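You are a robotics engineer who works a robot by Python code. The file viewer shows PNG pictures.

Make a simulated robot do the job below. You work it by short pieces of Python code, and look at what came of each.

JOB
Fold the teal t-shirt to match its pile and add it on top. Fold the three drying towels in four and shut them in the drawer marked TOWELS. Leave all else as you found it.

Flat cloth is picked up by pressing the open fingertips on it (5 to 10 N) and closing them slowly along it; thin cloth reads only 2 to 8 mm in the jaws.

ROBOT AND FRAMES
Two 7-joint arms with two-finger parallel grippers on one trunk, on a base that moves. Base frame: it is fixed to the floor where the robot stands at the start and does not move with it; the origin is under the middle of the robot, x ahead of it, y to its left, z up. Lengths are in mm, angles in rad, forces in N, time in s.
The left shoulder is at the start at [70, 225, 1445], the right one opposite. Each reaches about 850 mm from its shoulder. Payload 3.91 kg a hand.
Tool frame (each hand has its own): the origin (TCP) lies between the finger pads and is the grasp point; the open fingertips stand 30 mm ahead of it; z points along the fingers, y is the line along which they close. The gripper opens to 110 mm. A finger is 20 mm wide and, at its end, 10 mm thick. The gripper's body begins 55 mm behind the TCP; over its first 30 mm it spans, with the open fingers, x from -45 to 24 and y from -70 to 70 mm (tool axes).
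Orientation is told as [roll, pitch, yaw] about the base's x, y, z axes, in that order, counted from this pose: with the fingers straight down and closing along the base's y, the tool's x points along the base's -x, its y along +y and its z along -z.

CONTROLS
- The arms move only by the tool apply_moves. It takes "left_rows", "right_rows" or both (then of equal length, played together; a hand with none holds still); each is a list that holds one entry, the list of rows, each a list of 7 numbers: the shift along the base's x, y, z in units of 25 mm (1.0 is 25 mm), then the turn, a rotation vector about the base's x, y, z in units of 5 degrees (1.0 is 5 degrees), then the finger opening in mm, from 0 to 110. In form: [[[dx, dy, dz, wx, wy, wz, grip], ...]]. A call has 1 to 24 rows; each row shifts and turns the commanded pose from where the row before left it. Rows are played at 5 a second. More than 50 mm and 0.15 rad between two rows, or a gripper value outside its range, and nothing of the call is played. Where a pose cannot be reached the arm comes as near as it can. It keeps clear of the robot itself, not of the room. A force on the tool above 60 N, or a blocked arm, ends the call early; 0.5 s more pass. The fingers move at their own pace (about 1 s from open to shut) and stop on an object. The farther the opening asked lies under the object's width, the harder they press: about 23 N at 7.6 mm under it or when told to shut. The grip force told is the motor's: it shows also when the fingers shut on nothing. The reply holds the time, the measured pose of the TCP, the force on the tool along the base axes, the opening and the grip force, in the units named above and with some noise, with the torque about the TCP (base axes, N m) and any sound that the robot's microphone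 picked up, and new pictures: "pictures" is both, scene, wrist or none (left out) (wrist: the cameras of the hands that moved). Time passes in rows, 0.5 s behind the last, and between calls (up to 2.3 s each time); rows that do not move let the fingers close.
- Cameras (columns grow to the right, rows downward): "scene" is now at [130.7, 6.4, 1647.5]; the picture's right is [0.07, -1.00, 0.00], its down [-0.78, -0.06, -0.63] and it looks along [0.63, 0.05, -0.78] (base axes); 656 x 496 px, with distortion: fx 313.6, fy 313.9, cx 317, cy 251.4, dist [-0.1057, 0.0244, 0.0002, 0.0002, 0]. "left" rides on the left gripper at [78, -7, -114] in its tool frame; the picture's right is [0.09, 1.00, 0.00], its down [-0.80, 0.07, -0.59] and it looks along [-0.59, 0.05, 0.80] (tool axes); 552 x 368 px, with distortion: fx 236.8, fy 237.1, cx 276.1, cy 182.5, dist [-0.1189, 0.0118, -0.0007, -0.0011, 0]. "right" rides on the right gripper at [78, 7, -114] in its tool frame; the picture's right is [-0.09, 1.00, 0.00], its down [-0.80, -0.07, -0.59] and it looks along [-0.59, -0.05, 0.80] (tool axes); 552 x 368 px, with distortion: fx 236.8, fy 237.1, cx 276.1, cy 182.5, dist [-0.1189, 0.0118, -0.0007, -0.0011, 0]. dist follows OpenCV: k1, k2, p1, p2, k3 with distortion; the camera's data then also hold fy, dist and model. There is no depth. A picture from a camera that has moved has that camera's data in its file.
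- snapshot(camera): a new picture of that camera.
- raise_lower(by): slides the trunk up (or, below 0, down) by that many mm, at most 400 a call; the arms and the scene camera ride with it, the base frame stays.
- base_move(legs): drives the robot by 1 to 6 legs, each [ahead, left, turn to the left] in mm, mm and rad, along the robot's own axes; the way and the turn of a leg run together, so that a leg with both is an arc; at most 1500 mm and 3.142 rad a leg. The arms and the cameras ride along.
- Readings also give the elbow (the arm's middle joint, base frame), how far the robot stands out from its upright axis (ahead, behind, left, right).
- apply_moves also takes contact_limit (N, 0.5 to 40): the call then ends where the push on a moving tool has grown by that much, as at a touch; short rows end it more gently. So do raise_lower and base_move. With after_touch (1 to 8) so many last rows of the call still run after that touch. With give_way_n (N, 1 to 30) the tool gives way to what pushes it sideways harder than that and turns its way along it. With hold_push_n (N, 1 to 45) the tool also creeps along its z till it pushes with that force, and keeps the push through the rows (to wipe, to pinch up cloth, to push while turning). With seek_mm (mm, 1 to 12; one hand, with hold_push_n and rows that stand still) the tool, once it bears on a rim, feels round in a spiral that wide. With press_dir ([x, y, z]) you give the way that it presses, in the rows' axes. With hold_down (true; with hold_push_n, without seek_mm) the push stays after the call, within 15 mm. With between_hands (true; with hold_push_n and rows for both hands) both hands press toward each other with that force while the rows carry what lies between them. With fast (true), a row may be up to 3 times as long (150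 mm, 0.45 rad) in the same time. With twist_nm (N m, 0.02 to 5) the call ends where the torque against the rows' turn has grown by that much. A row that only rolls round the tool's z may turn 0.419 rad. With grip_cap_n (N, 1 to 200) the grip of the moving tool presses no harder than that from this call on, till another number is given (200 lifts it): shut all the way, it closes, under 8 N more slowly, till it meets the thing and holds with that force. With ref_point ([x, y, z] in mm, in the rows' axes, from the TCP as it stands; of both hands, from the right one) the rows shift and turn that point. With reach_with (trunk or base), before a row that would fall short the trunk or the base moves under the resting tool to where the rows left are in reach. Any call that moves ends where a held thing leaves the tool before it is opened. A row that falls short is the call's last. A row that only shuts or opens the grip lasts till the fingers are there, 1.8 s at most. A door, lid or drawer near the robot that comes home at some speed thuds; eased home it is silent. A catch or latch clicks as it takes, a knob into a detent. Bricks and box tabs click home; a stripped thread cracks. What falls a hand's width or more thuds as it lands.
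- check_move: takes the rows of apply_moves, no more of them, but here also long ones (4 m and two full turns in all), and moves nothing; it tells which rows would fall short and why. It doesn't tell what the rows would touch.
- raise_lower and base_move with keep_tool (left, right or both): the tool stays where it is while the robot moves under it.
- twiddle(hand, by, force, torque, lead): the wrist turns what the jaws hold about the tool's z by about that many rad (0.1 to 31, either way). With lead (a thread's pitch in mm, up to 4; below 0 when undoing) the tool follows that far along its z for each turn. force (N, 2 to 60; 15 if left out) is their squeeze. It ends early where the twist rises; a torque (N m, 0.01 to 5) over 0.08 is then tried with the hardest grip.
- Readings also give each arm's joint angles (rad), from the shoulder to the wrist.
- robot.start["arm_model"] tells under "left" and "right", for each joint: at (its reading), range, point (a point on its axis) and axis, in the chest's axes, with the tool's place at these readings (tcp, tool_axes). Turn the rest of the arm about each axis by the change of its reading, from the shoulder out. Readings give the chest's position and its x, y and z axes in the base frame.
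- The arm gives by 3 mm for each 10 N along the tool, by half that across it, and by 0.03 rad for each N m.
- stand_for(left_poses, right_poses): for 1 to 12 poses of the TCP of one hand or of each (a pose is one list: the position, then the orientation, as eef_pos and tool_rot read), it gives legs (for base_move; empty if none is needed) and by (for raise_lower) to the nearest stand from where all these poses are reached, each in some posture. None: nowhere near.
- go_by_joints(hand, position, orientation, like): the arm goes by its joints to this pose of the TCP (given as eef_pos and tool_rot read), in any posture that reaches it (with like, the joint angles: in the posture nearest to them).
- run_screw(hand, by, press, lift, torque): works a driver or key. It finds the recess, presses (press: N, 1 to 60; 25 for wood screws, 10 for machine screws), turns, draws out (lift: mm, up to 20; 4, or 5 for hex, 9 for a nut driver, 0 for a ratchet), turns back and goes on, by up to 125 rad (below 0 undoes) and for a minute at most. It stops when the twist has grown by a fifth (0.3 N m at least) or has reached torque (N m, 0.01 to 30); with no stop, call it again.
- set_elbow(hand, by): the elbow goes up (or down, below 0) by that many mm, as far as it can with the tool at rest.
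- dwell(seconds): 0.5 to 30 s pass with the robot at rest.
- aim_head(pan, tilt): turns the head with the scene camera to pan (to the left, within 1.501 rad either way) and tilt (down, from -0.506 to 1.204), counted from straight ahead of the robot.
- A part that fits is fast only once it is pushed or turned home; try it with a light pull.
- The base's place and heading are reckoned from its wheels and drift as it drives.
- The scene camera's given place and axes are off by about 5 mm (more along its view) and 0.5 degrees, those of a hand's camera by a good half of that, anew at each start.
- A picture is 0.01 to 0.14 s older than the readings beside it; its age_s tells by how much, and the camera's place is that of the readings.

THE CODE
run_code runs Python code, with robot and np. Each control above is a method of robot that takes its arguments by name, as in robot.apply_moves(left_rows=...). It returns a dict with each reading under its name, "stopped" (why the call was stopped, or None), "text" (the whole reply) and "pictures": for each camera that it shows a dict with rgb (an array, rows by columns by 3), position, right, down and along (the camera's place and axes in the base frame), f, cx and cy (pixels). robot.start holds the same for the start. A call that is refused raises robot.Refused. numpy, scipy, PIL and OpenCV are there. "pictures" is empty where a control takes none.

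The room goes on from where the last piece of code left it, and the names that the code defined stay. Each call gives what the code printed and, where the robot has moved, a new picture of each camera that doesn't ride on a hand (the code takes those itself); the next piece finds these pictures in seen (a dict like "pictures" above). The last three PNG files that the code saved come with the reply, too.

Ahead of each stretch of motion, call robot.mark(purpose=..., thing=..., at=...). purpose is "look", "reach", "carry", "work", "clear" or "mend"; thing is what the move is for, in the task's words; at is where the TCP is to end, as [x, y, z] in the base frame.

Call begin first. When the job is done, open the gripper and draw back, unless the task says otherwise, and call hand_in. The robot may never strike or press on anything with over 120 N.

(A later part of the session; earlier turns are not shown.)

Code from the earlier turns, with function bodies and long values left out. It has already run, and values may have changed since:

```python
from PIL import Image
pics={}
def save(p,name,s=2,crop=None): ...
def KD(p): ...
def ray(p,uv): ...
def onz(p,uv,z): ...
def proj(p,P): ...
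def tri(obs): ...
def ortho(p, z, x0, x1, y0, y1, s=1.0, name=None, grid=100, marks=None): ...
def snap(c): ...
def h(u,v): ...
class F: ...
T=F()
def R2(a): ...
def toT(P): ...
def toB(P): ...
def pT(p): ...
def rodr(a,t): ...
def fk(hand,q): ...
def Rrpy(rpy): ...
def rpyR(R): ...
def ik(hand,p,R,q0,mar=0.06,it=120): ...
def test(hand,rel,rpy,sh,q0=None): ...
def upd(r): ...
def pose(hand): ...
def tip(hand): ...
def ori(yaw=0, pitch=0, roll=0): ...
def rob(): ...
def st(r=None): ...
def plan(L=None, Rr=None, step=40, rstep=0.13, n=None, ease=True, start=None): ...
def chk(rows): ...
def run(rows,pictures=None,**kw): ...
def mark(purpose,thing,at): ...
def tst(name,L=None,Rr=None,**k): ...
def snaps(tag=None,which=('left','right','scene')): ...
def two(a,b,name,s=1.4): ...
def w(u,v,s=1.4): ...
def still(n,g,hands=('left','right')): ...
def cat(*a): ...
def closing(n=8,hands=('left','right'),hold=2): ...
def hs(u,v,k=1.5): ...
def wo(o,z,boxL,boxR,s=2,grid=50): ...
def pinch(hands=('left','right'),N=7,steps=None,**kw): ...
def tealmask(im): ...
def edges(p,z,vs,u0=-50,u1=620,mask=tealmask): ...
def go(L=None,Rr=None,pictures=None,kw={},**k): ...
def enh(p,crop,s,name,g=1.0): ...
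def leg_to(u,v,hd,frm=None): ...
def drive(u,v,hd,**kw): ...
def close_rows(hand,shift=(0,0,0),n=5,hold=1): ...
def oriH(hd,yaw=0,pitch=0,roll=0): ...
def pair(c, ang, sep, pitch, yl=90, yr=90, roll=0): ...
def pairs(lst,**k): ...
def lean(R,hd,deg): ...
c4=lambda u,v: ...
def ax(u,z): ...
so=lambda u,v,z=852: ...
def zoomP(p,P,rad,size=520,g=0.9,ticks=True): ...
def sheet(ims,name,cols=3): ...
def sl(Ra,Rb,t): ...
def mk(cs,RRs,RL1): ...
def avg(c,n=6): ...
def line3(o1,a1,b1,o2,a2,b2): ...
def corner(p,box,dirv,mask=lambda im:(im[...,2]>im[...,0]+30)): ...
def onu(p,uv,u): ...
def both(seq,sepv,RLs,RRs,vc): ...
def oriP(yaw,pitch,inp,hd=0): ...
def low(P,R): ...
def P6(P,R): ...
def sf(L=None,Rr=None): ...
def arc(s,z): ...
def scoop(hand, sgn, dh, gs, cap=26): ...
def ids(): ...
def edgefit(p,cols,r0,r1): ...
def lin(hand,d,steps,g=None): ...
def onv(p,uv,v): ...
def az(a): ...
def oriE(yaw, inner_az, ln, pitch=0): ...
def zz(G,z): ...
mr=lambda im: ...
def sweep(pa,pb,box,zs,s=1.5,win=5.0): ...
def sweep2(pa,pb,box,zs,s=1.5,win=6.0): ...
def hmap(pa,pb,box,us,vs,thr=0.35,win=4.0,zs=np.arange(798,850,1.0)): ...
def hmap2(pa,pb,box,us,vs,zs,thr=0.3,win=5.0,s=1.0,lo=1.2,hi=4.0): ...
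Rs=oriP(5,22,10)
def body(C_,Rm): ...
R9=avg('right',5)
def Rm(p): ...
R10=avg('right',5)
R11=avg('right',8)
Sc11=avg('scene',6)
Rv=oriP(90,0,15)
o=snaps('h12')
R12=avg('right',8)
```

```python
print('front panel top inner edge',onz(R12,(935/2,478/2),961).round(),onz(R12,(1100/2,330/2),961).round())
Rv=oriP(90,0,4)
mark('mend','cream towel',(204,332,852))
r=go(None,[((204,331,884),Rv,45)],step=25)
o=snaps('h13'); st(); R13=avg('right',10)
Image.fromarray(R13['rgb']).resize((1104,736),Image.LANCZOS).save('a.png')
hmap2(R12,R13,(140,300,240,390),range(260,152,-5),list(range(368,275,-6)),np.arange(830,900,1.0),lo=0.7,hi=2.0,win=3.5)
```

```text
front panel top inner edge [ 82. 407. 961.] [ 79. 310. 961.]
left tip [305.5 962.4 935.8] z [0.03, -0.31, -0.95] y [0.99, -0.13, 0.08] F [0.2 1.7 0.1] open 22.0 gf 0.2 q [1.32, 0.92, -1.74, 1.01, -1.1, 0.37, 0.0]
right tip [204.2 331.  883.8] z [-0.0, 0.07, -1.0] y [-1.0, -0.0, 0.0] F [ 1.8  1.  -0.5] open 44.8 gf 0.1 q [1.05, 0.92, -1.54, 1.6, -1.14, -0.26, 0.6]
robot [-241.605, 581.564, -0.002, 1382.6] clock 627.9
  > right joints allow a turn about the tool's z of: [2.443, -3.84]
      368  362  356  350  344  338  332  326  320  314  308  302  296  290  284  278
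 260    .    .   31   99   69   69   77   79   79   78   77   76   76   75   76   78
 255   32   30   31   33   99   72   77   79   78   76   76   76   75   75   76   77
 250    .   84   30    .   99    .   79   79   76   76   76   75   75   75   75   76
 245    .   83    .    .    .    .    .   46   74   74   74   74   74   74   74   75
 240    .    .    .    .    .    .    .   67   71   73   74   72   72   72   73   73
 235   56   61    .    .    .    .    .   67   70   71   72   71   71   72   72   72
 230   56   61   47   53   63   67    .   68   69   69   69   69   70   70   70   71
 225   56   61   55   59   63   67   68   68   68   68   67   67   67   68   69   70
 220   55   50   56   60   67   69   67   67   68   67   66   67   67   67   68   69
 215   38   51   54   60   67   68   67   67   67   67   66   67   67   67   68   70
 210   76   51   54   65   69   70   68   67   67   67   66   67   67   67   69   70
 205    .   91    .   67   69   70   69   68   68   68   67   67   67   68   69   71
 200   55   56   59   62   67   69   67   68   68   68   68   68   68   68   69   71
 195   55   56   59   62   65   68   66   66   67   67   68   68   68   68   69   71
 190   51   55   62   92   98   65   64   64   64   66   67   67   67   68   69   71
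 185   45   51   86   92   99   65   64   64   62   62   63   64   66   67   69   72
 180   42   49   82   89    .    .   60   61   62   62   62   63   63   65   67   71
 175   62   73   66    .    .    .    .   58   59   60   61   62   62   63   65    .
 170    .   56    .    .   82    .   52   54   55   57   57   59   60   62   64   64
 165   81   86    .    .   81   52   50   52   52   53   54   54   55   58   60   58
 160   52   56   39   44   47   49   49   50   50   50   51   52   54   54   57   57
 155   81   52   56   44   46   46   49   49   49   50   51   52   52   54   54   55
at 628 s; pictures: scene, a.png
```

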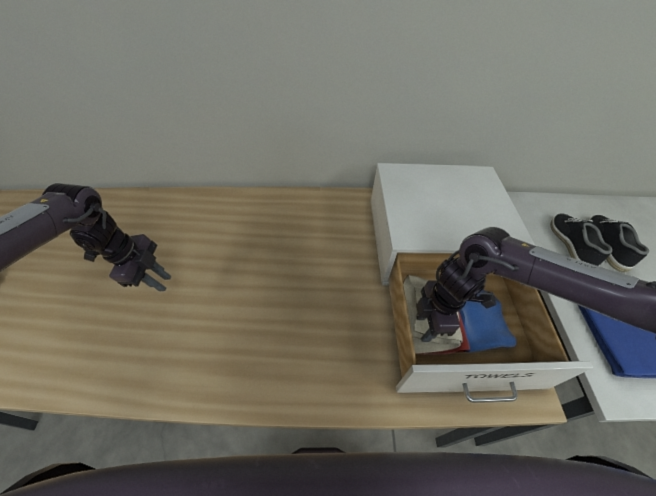

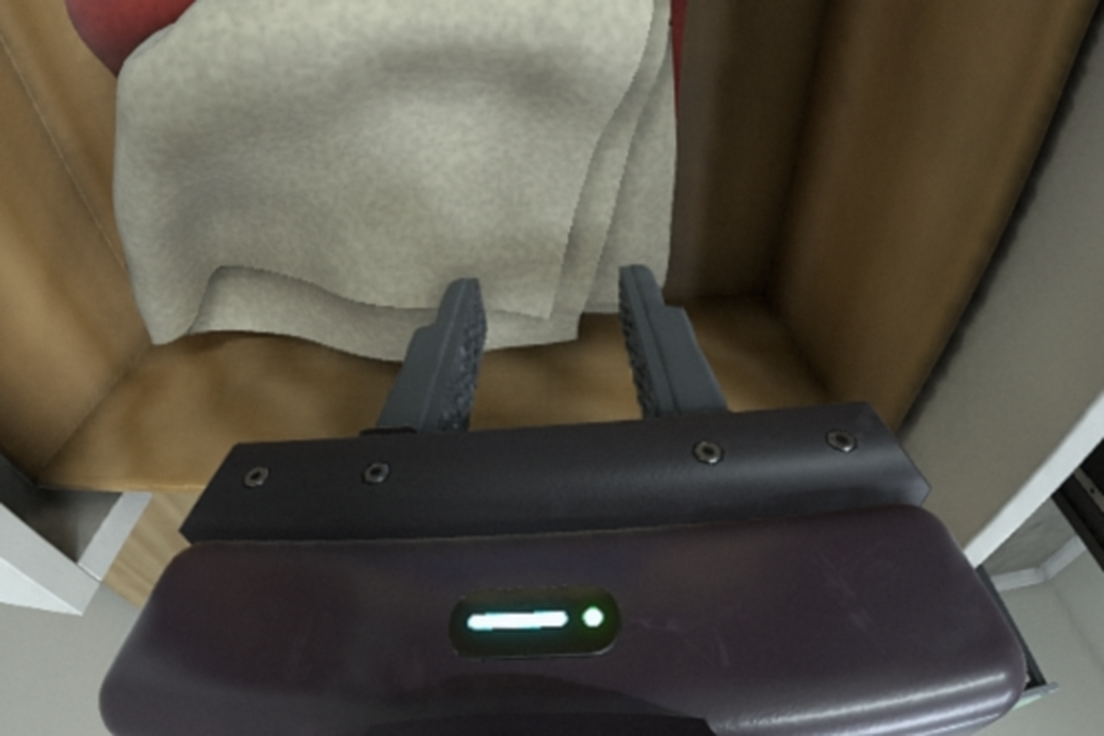

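```python
print([onz(R13,(u/2,v/2),859).round() for u,v in[(580,335),(590,290),(603,240),(615,190)]])
r=go(None,[((202.5,332,854),Rv,49)],step=16); st()
g0=49; rows=[]
for g in [40,31,22,13,0,0]:
    ge=max(g,8); d=np.array([(g0-ge)/2,0,0.25 if g>0 else 0])@R2(T.th).T/25; g0=ge
    rows.append(list(d)+[0,0,0,float(g)])
r=run({'right_rows':rows}); st()
o=snaps('h14'); R14=avg('right',4)
Image.fromarray(R14['rgb']).resize((1104,736),Image.LANCZOS).save('a.png')
Image.fromarray(zoomP(o['scene'],(240,300,875),150,800)).save('b.png')
```

```text
[array([195., 365., 859.]), array([190., 343., 859.]), array([184., 322., 859.]), array([180., 304., 859.])]
left tip [305.3 963.  935.9] z [0.03, -0.31, -0.95] y [0.99, -0.13, 0.08] F [0.1 1.8 0.2] open 22.0 gf 0.0 q [1.32, 0.92, -1.74, 1.01, -1.1, 0.37, 0.0]
right tip [202.7 332.8 855.3] z [-0.0, 0.07, -1.0] y [-1.0, -0.0, 0.0] F [-0.2 -0.3  1.8] open 49.0 gf 0.2 q [1.0, 0.88, -1.56, 1.53, -1.07, -0.27, 0.56]
robot [-241.605, 581.564, -0.002, 1382.7] clock 629.1
  > right joints allow a turn about the tool's z of: [2.618, -3.84]
left tip [305.4 962.8 935.8] z [0.03, -0.31, -0.95] y [0.99, -0.13, 0.08] F [-0.2  2.1 -0.1] open 22.0 gf 0.1 q [1.32, 0.92, -1.74, 1.01, -1.1, 0.37, 0.0]
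right tip [223.7 332.9 855.7] z [0.0, 0.07, -1.0] y [-1.0, -0.0, -0.0] F [0.6 2.3 1.4] open 6.1 gf 12.6 q [1.02, 0.83, -1.55, 1.45, -1.09, -0.25, 0.53]
robot [-241.605, 581.564, -0.002, 1382.6] clock 630.8
  > right joints allow a turn about the tool's z of: [2.618, -3.84]
at 631 s; pictures: scene, a.png, b.png
```

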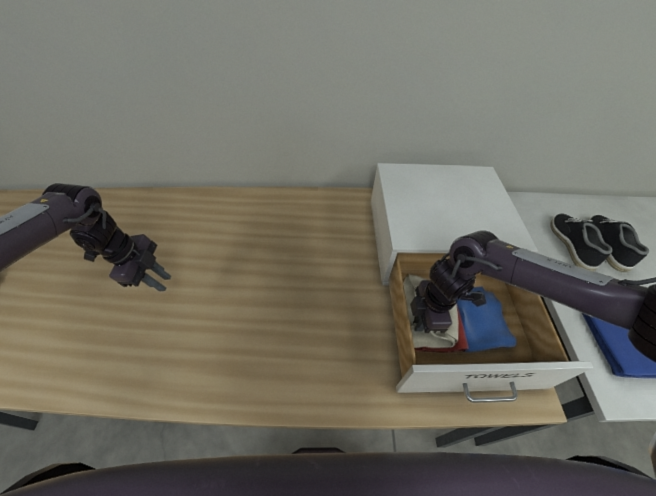

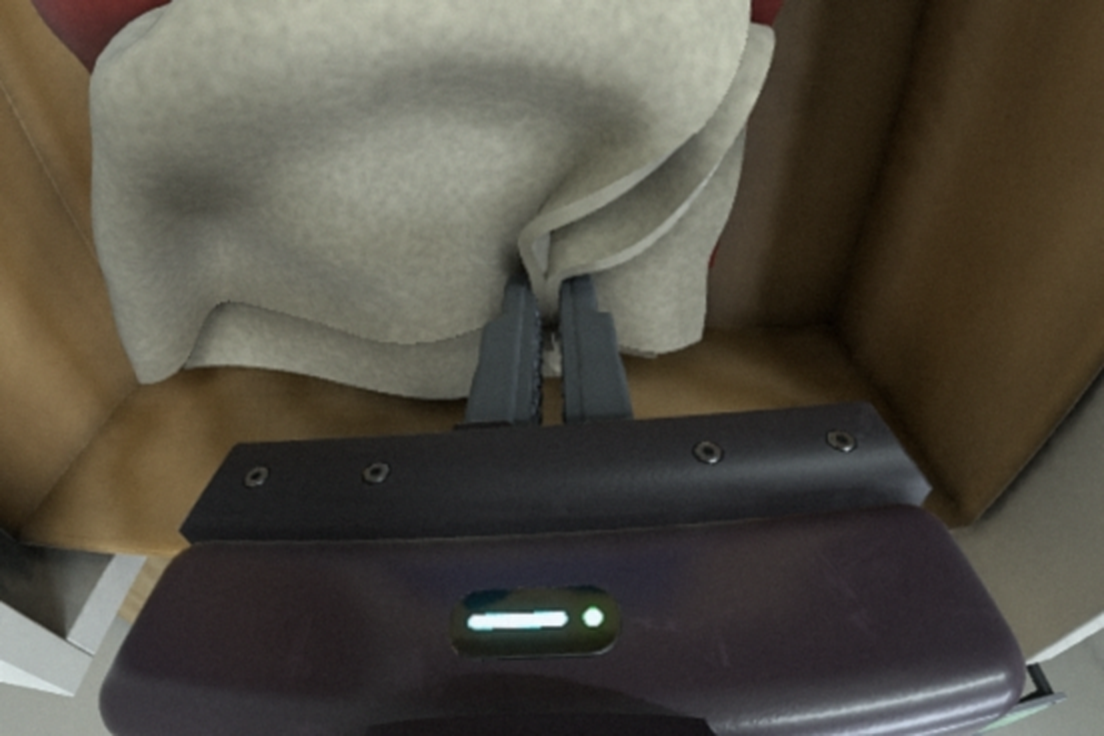

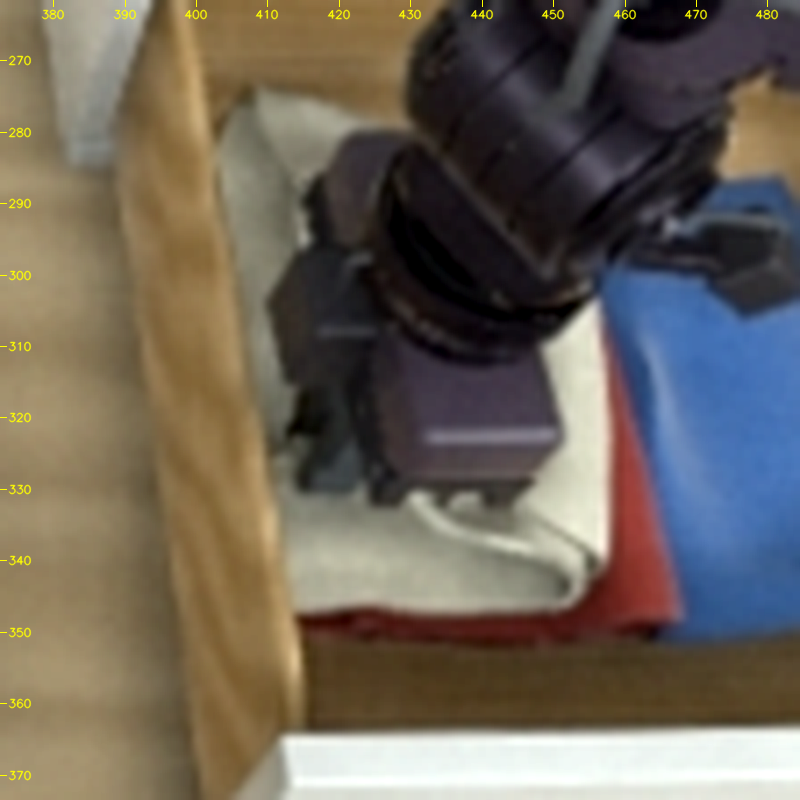

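```python
Rv2=oriP(90,8,4)
mark('mend','cream towel',(205,330,866))
r=go(None,[((218,332,868),oriP(90,3,4),0),((205,330,867),Rv2,0)],step=10)
r=run({'right_rows':[list(np.array([-6,0,1.])@R2(T.th).T/25)+[0,0,0,22],list(np.array([-4,0,2.])@R2(T.th).T/25)+[0,0,0,36]]})
mark('clear','cream towel',(190,290,1000))
r=go(None,[((190,329,895),oriP(90,4,4),36),((196,318,945),oriP(88,2,6),36),((190,285,1000),oriP(75,6,10),30)],step=30)
o=snaps('h15'); st(); R15=avg('right',8); Sc15=avg('scene',6)
Image.fromarray(R15['rgb']).resize((1104,736),Image.LANCZOS).save('a.png')
Image.fromarray(zoomP(Sc15,(260,280,875),150,800)).save('b.png')
ortho(R15,860,130,400,170,400,3,'c.png',20);
```

```text
left tip [305.7 962.1 935.8] z [0.03, -0.31, -0.95] y [0.99, -0.13, 0.08] F [-0.   1.7 -0.9] open 22.0 gf 0.0 q [1.32, 0.91, -1.74, 1.01, -1.09, 0.37, 0.0]
right tip [ 190.4  284.8 1000.2] z [0.1, 0.17, -0.98] y [-0.97, 0.26, -0.06] F [ 1.5  0.9 -1.8] open 31.2 gf 0.0 q [1.13, 1.29, -1.38, 1.93, -1.2, -0.11, 0.84]
robot [-241.605, 581.564, -0.002, 1383.4] clock 635.0
  > right joints allow a turn about the tool's z of: [2.094, -3.84]
at 635 s; pictures: scene, a.png, b.png, c.png
```

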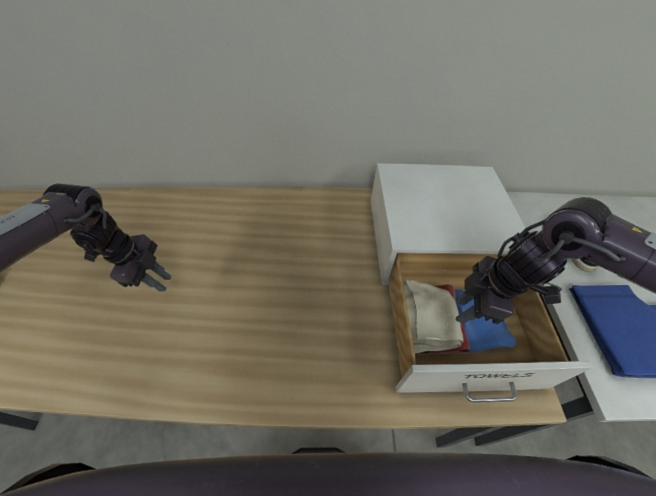

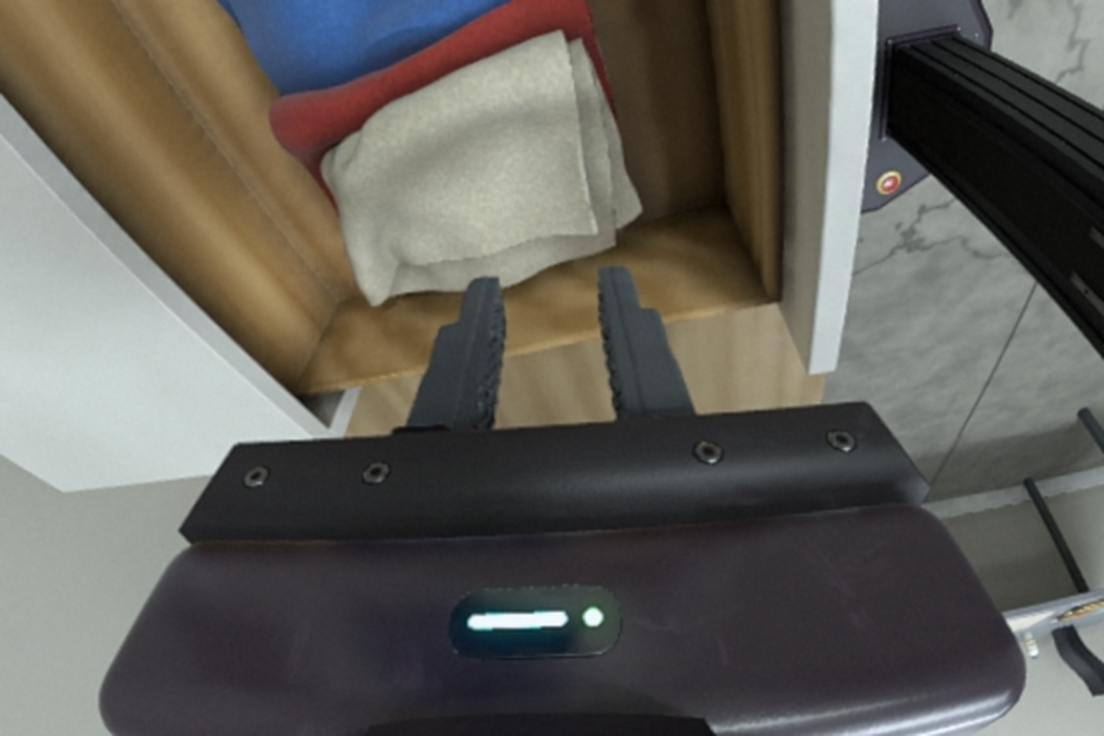

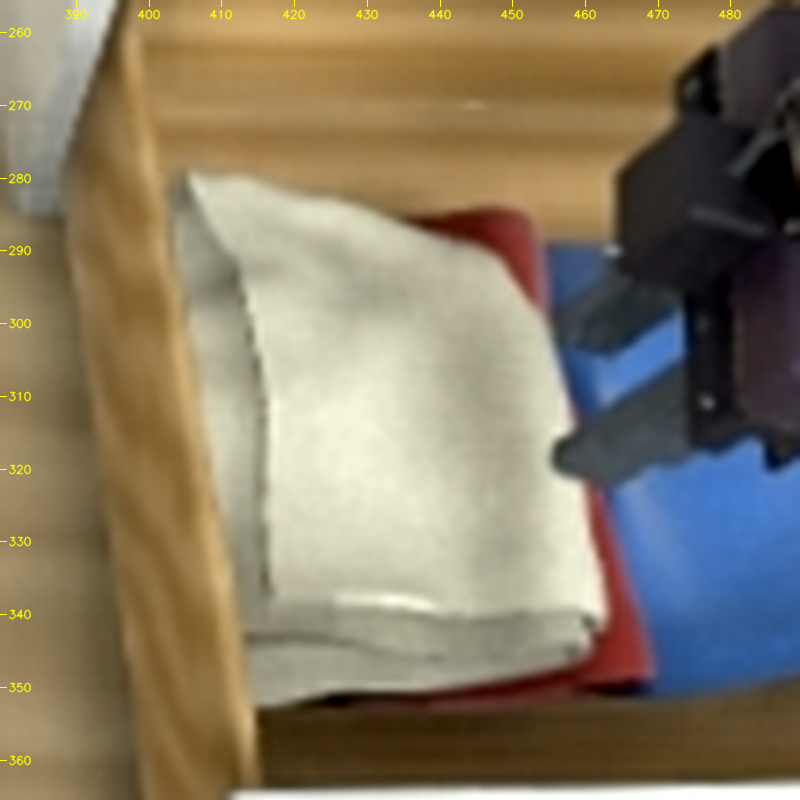

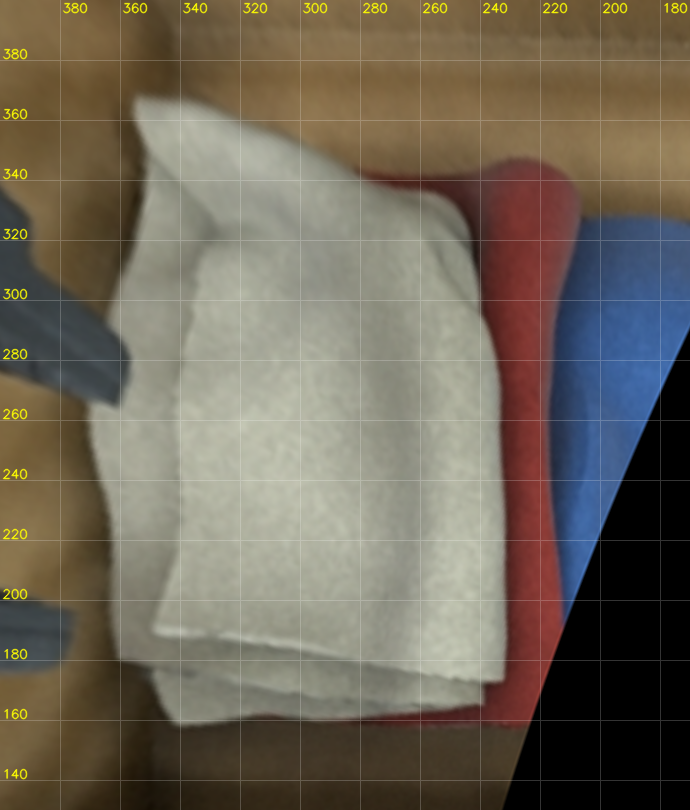

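```python
ortho(Sc15,878,0,160,100,320,4,'a.png',20)
hmap2(R13,R15,(240,380,200,380),range(360,255,-12),list(range(360,225,-10)),np.arange(835,925,1.0),lo=0.8,hi=2.4,win=5)
for pt in(65,55,48):
    Rh2=oriP(90,pt,0); z2=Rh2[:,2]; bar=np.array((47,200,878.))
    tst('close %d'%pt,None,[((70,235,1005),oriP(85,pt*0.45,5),34),((5,205,960),oriP(90,pt*0.85,0),34),(bar-35*z2,Rh2,34),(bar+16*z2,Rh2,34),(bar+16*z2+[290,0,0],Rh2,0)],step=60)
```

```text
360  350  340  330  320  310  300  290  280  270  260  250  240  230
 360  106  106   88   92    .    .    .   70   86   86   87   43   50   54
 348   35  113    .  100    .    .  120   93   92   92   91   91   55   61
 336   37   46    .    .   89  112  117  120    .    .    .    .   51   68
 324   44   52    .    .    .  118  120    .    .  124  124    .  106  110
 312   51   58    .    .    .    .  123  124  124   64   70  118   90  115
 300   61   37   37   43    .    .    .  124  124  124  123    .   92   92
 288   98   72   55   57   61    .    .    .  123  124  124  118   94    .
 276  105  110   65   71    .    .    .    .    .   78   85  124   53   68
 264  108  110  118   81   92    .    .    .    .   83   87   42   45   50
close 65 20 every row is in reach
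close 55 19 every row is in reach
close 48 19 every row is in reach
at 635 s; pictures: scene, a.png
```

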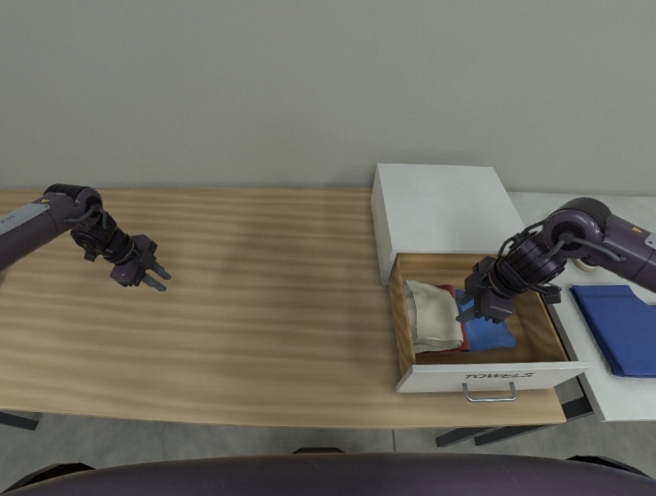

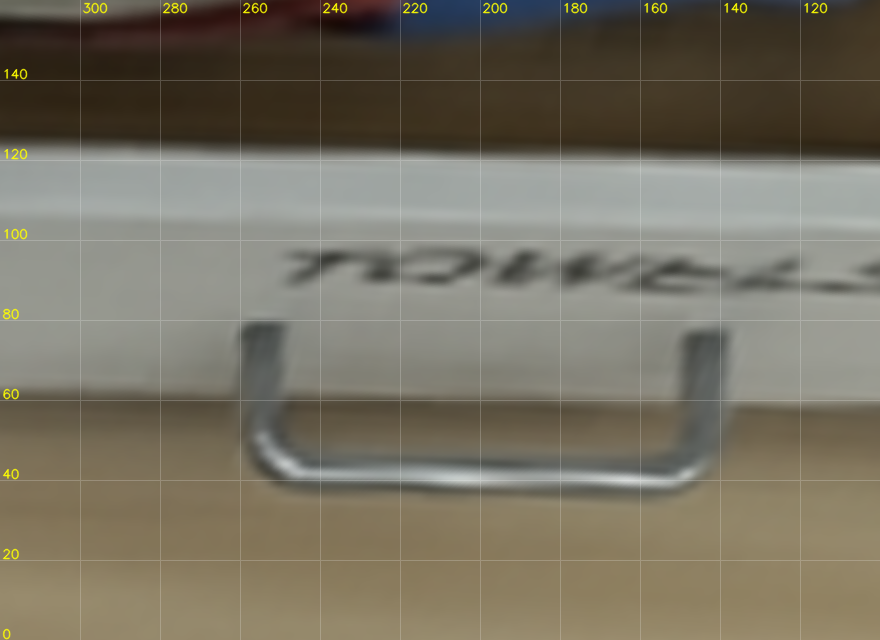

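```python
print('corner',tri([(R15,(187,152)),(Sc15,(405.5,279.5))]))
print('crease near',tri([(R15,(281,15)),(Sc15,(462.5,340))]))
Rh2=oriP(90,55,0,-1); z2=Rh2[:,2]; bar=np.array((41,200,878.))
mark('reach','drawer marked TOWELS',bar)
Rw=[((70,237,1005),oriP(85,25,5),34),((2,206,960),oriP(90,47,0),34),(bar-32*z2,Rh2,34)]
r=go(None,Rw)
o=snaps('h16'); st(); R16=avg('right',4); Sc16=avg('scene',6)
Image.fromarray(R16['rgb']).resize((1104,736),Image.LANCZOS).save('a.png')
Image.fromarray(zoomP(Sc16,(200,210,875),260,900)).save('b.png')
```

```text
corner (array([351.4, 342.5, 879.4]), [array([-1.2,  0.6]), array([-0.1,  0.7])])
crease near (array([174.4, 231.1, 881.9]), [array([-3.2,  3.5]), array([1. , 1.5])])
left tip [305.2 962.  936.1] z [0.03, -0.31, -0.95] y [0.99, -0.13, 0.08] F [ 1.2  0.1 -1.4] open 22.0 gf 0.0 q [1.32, 0.91, -1.74, 1.0, -1.1, 0.37, 0.0]
right tip [ 15.5 200.8 895.9] z [0.82, -0.01, -0.57] y [-0.57, 0.01, -0.82] F [2.4 2.2 0.2] open 34.2 gf 0.1 q [0.44, 1.35, -2.29, 1.9, 1.33, -0.3, -0.42]
robot [-241.605, 581.564, -0.002, 1381.7] clock 638.1
  > right joints allow a turn about the tool's z of: [3.316, -2.618]
at 638 s; pictures: scene, a.png, b.png
```

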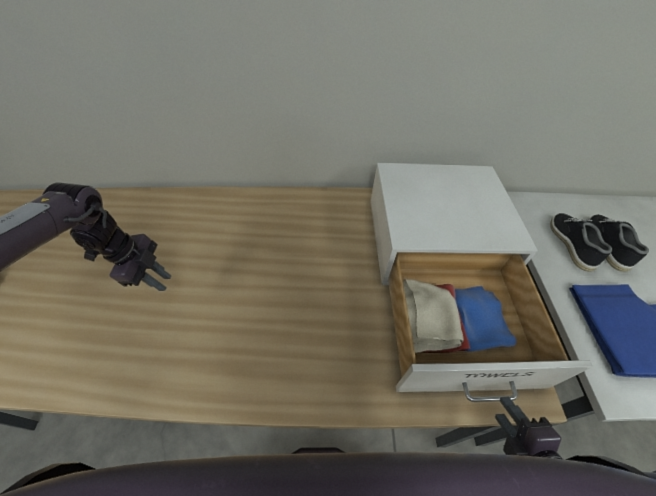

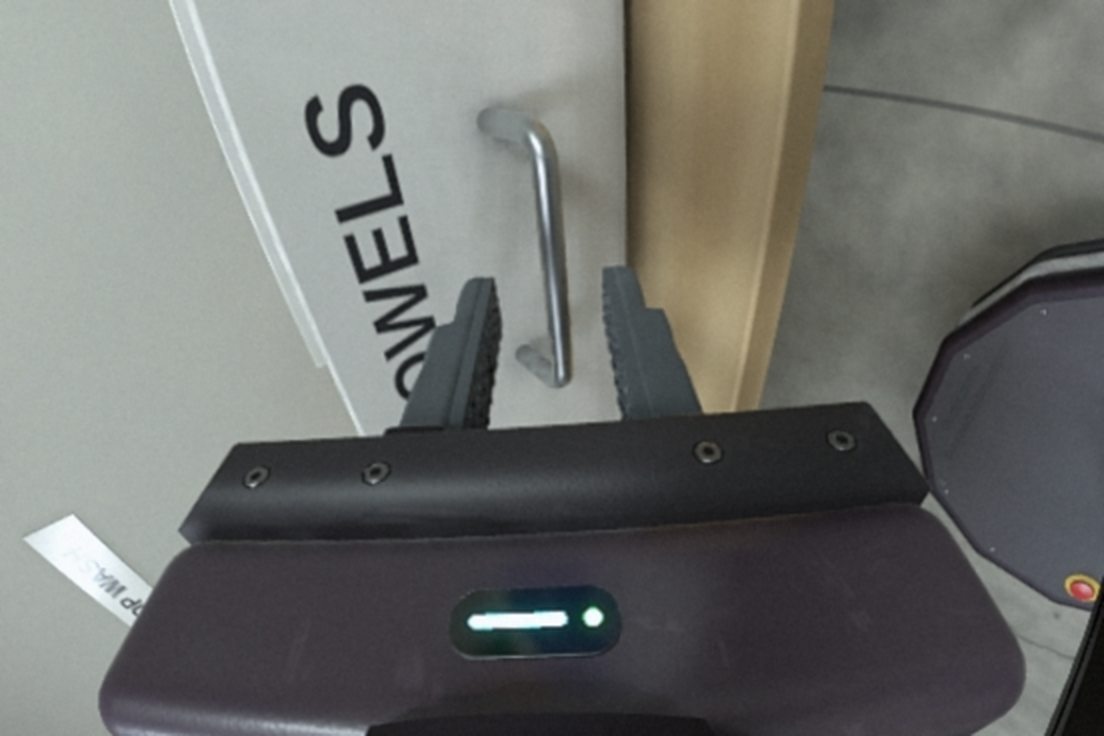

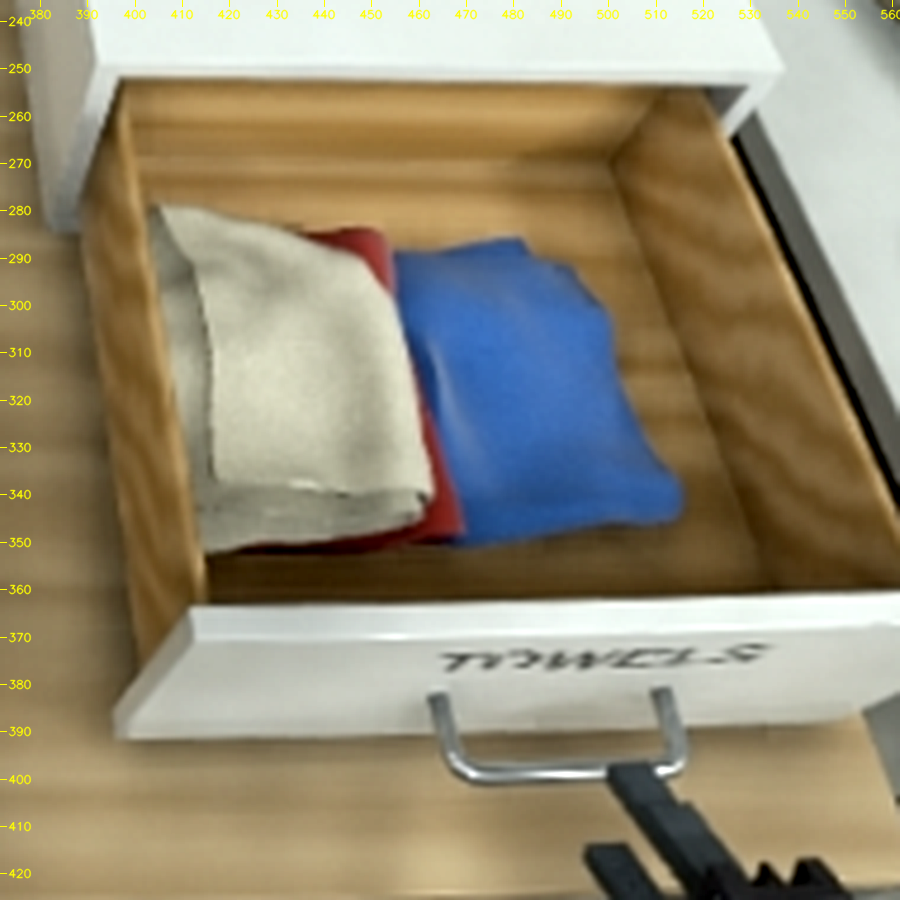

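```python
r=go(None,[(bar+16*z2,Rh2,30)],step=22)
r=run(still(1,4,('right',))); st()
d_=np.array([np.cos(np.radians(-1)),np.sin(np.radians(-1)),0])
mark('work','drawer marked TOWELS',bar+288*d_)
r=run(lin('right',d_,[6,13,20,25,27,27,27,27,27,24,19,13,8]),give_way_n=10); st()
o=snaps('h17')
Image.fromarray(o['right']['rgb']).resize((1104,736),Image.LANCZOS).save('a.png')
Image.fromarray(zoomP(o['scene'],(360,210,900),260,900)).save('b.png')
```

```text
left tip [305.2 962.  936.2] z [0.03, -0.31, -0.95] y [0.99, -0.13, 0.08] F [ 0.9  0.9 -0.9] open 22.0 gf 0.1 q [1.32, 0.91, -1.74, 1.0, -1.1, 0.37, 0.0]
right tip [ 53.4 199.8 868.4] z [0.82, -0.01, -0.57] y [-0.57, 0.01, -0.82] F [0.9 5.6 1.4] open 9.9 gf 14.3 q [0.33, 1.3, -2.04, 1.8, 1.18, -0.32, -0.37]
robot [-241.704, 581.579, -0.002, 1382.4] clock 640.7
  > right joints allow a turn about the tool's z of: [3.316, -2.618]
left tip [305.5 961.5 936.3] z [0.03, -0.31, -0.95] y [0.99, -0.13, 0.08] F [ 0.7  0.6 -1. ] open 22.0 gf 0.1 q [1.32, 0.91, -1.74, 1.01, -1.1, 0.37, 0.0]
right tip [316.8 192.6 868.4] z [0.82, -0.02, -0.58] y [-0.58, 0.01, -0.82] F [-0.5 -0.4  1.3] open 9.9 gf 14.4 q [0.68, 1.12, -1.67, 1.46, 0.39, -0.35, -0.08]
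robot [-241.605, 581.564, -0.002, 1382.4] clock 643.7
  > right joints allow a turn about the tool's z of: [4.887, -3.316]
at 644 s; pictures: scene, a.png, b.png
```

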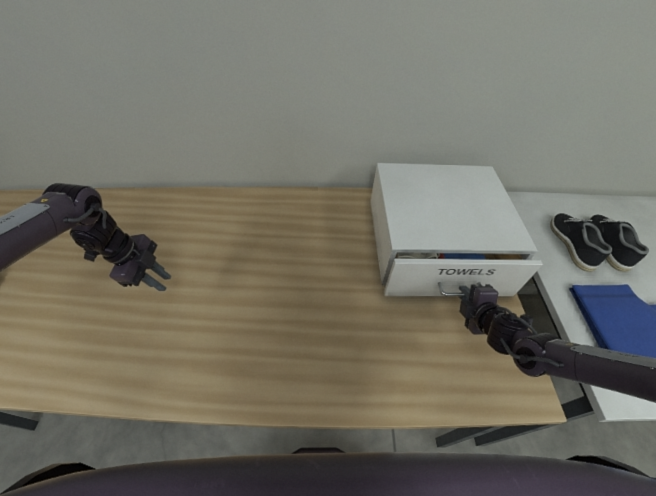

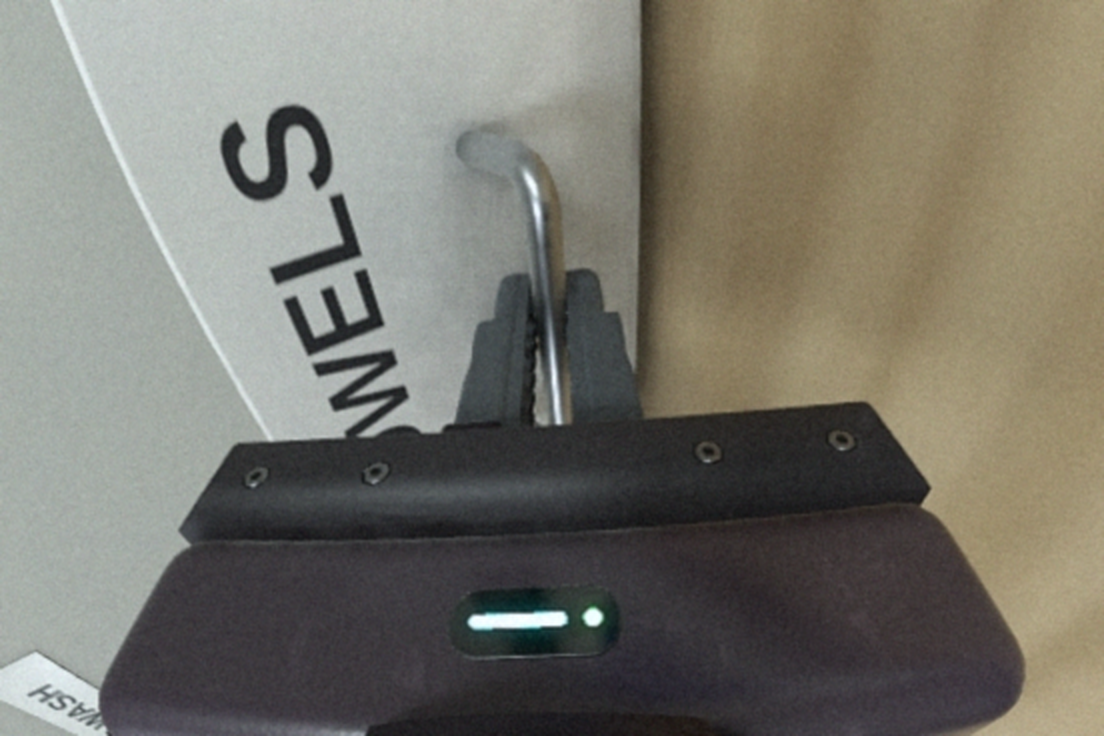

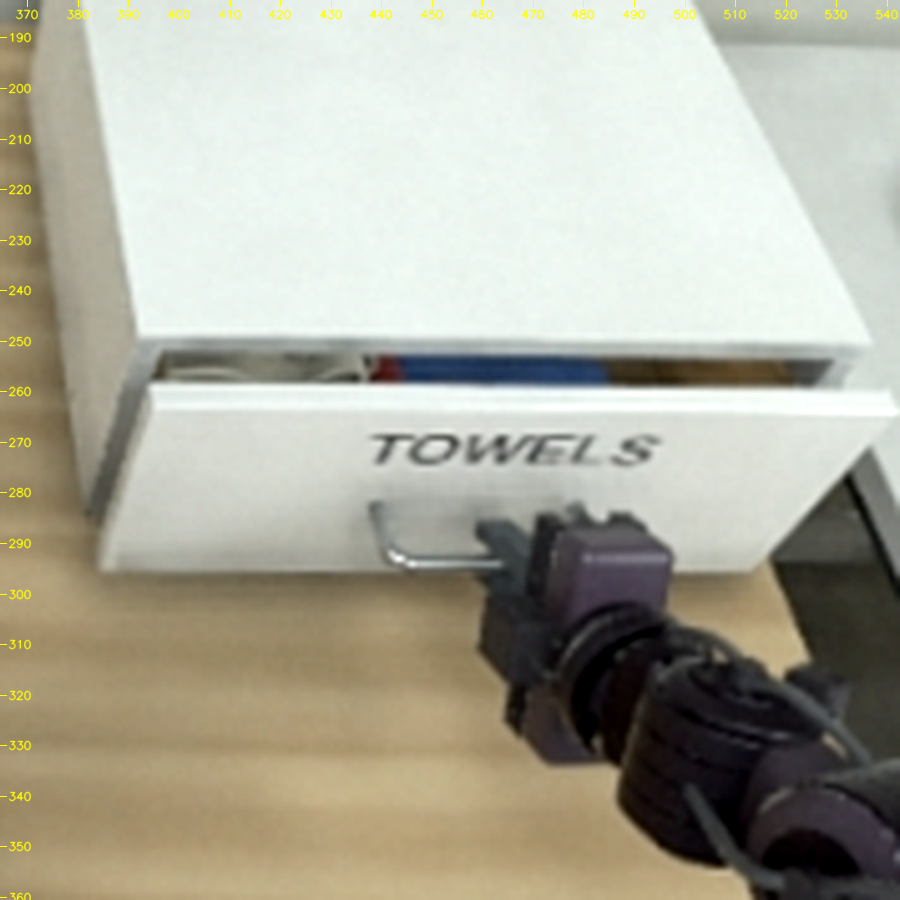

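```python
r=run(lin('right',d_,[4,5,5,4,3,3,2,2,2,2,2,2]),contact_limit=10); st()
o=snaps('h18')
Image.fromarray(zoomP(o['scene'],(380,210,900),260,900)).save('b.png')
```

```text
STOP stopped in row 11 (right hand): the force on the tool changed by as much as was asked; the commanded pose now lies on the row's line, as far along as the tool got
STOPPED stopped in row 11 (right hand): the force on the tool changed by as much as was asked; the commanded pose now lies on the row's line, as far along as the tool got
left tip [304.9 962.1 936.3] z [0.03, -0.31, -0.95] y [0.99, -0.13, 0.08] F [ 2.2  0.4 -2.5] open 22.0 gf 0.1 q [1.32, 0.91, -1.74, 1.01, -1.1, 0.37, 0.0]
right tip [341.6 191.9 868.2] z [0.82, -0.02, -0.58] y [-0.58, 0.01, -0.82] F [-1.3  1.6  0.3] open 9.9 gf 13.8 q [0.7, 1.07, -1.64, 1.39, 0.33, -0.33, -0.06]
robot [-241.491, 581.648, -0.002, 1382.4] clock 646.4
  > right joints allow a turn about the tool's z of: [4.887, -3.316]
  > heard: thud
  > stopped in row 11 (right hand): the force on the tool changed by as much as was asked; the commanded pose now lies on the row's line, as far along as the tool got
at 646 s; pictures: scene, b.png
```

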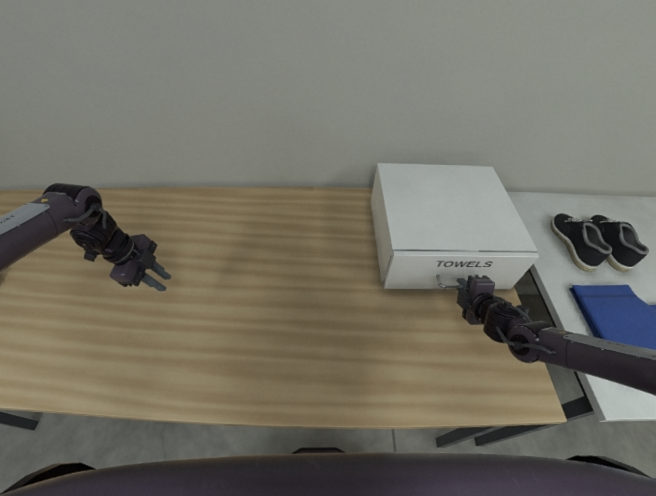

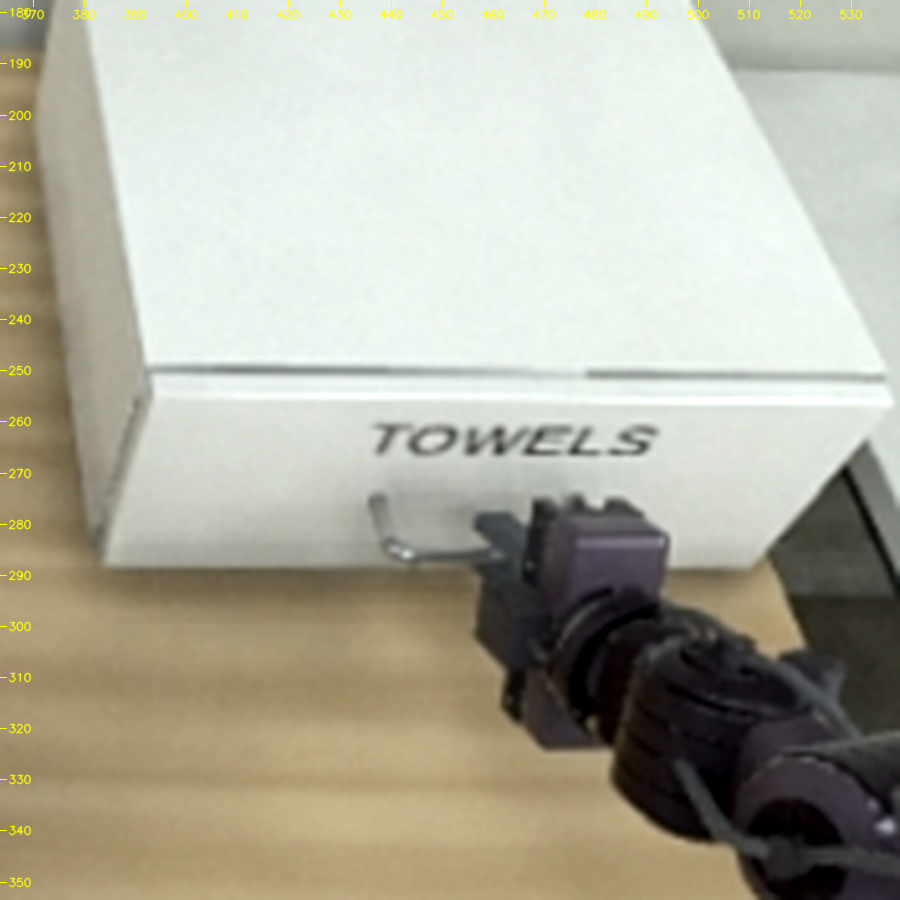

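```python
P0=tip('right')
mark('clear','drawer marked TOWELS',(130,200,1000))
r=run(still(1,34,('right',)))
r=go(None,[(P0-50*z2,Rh2,34),((215,196,955),oriP(90,48,0),50),((130,200,1000),oriP(85,40,3),60)],step=36)
o=snaps('h19'); st(); Sc19=avg('scene',6)
Image.fromarray(Sc19['rgb']).resize((1312,992),Image.LANCZOS).save('a.png')
Image.fromarray(o['right']['rgb']).resize((1104,736),Image.LANCZOS).save('b.png')
print(list(pics)[:60])
```

```text
left tip [305.4 961.9 936. ] z [0.03, -0.31, -0.95] y [0.99, -0.13, 0.08] F [ 1.6  0.9 -2.1] open 22.0 gf 0.2 q [1.32, 0.91, -1.74, 1.0, -1.1, 0.37, 0.0]
right tip [ 131.1  202.7 1000.7] z [0.65, 0.06, -0.76] y [-0.76, 0.09, -0.64] F [ 3.6  3.5 -0.9] open 58.9 gf 0.0 q [0.69, 1.88, -1.66, 2.3, 0.1, -0.35, 0.02]
robot [-241.605, 581.564, -0.002, 1382.9] clock 650.3
  > right joints allow a turn about the tool's z of: [2.967, -2.967]
['l1', 's0', 'l2', 'r1', 'a', 'aL', 'aR', 'bL', 'bR', 'c', 'd0', 'e', 'f', 'g', 'h', 'pile', 'b1', 'b2', 'c0', 'c1', 'c2', 'c3', 'c3a', 'c4', 'c5', 'c6', 'c7', 'c8', 'c9', 'c10', 'c11', 'c12', 'c13', 'c14', 'c15', 'c16', 'c17', 'c18', 'c19', 'c20', 'c21', 'c22', 'd1', 'd2', 'd3', 'd4', 'd5', 'd6', 'd7', 'd8', 'd9', 'd10', 'e0', 'e1', 'e2', 'e3', 'e4', 'e5', 'e6', 'e7']
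at 650 s; pictures: scene, a.png, b.png
```

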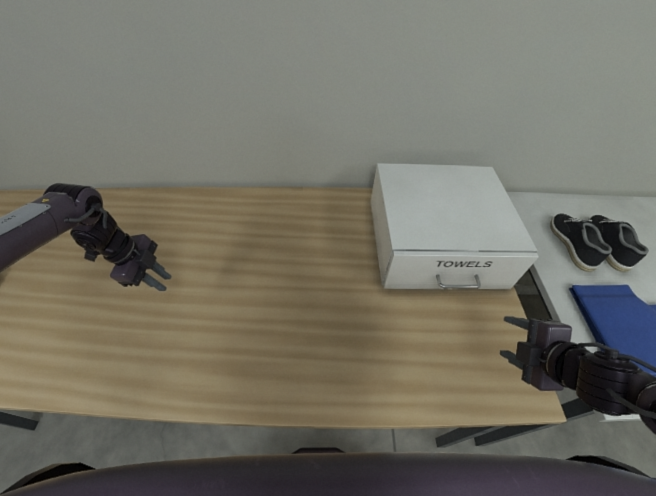

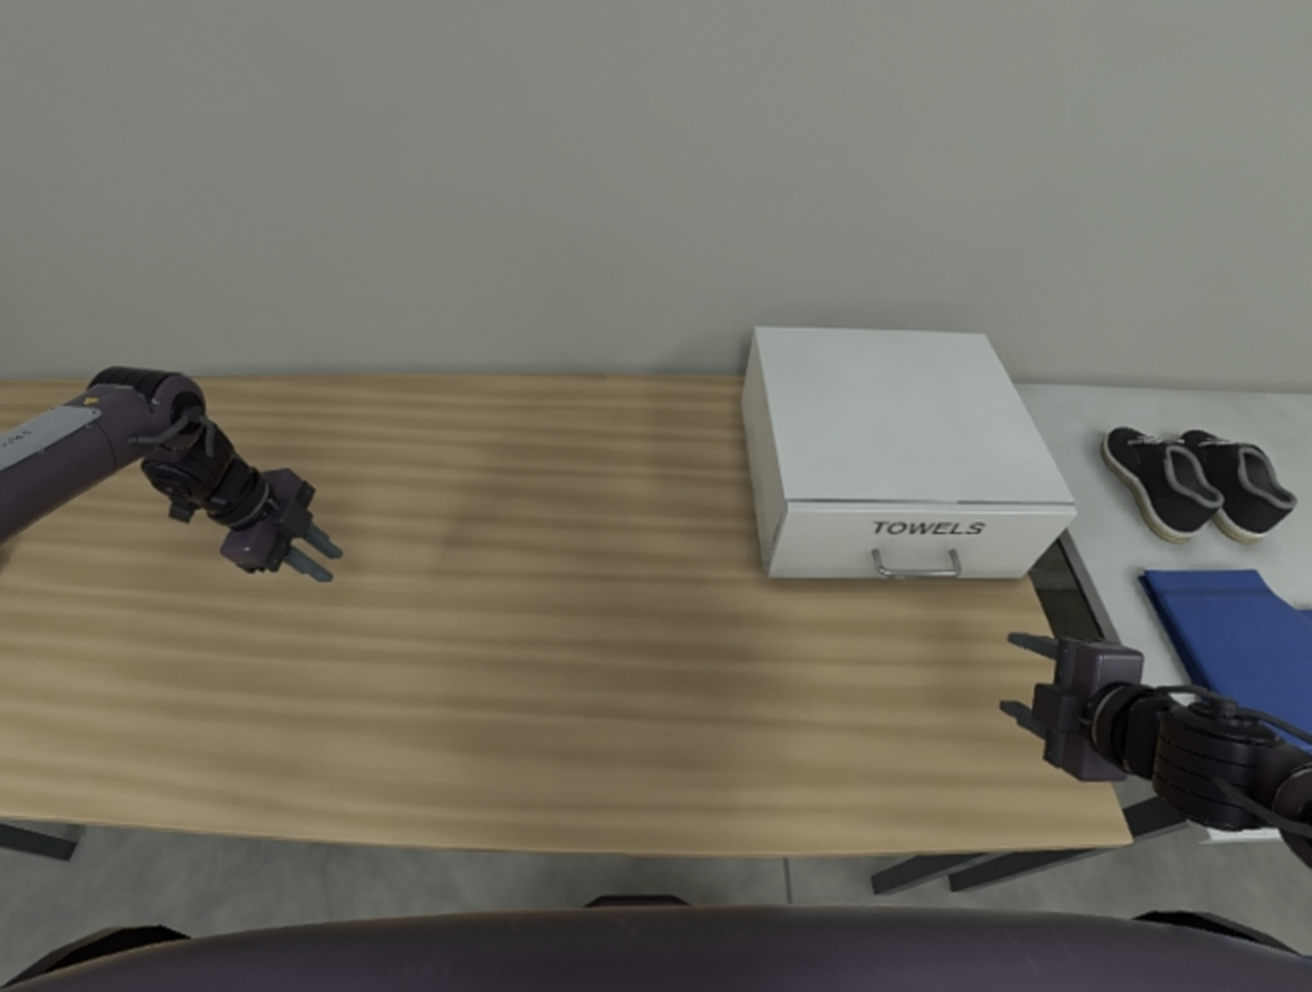

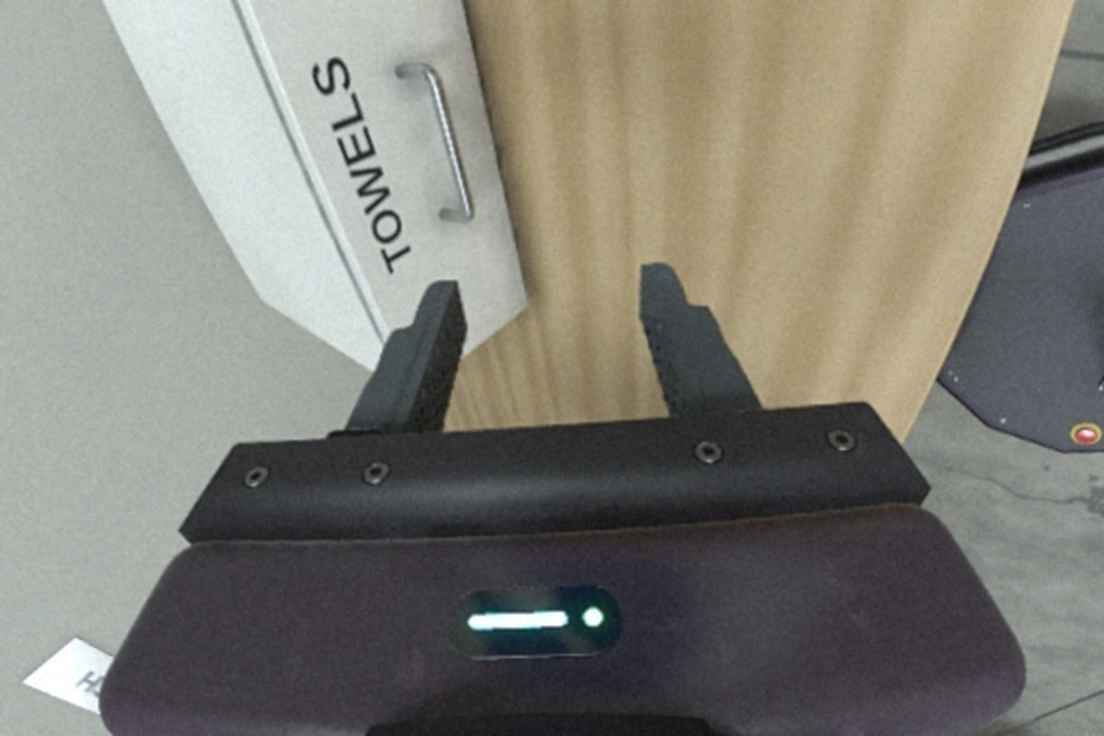

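```python
mark('clear','towels',(225,950,1000))
r=go([((225,950,1000),oriP(262,8,-15),60)])
mark('look','teal t-shirt',(225,950,1000))
r=upd(robot.aim_head(pan=0.85,tilt=0.45))
o=snaps('h20'); st(); Sc20=avg('scene',6)
Image.fromarray(Sc20['rgb']).resize((1312,992),Image.LANCZOS).save('a.png')
Image.fromarray(zoomP(Sc20,(420,1780,840),330,800)).save('b.png')
```

```text
left tip [225.4 950.4 999.6] z [0.13, -0.26, -0.96] y [0.98, -0.14, 0.17] F [ 2.1  0.3 -1.9] open 59.7 gf 0.1 q [1.35, 1.34, -1.63, 1.68, -1.09, 0.12, 0.17]
right tip [ 130.7  202.6 1000.8] z [0.65, 0.06, -0.76] y [-0.76, 0.09, -0.64] F [3.3 3.4 1.3] open 58.9 gf 0.1 q [0.69, 1.88, -1.66, 2.3, 0.1, -0.35, 0.02]
robot [-241.605, 581.564, -0.002, 1382.9] clock 653.6
at 654 s; pictures: scene, a.png, b.png
```

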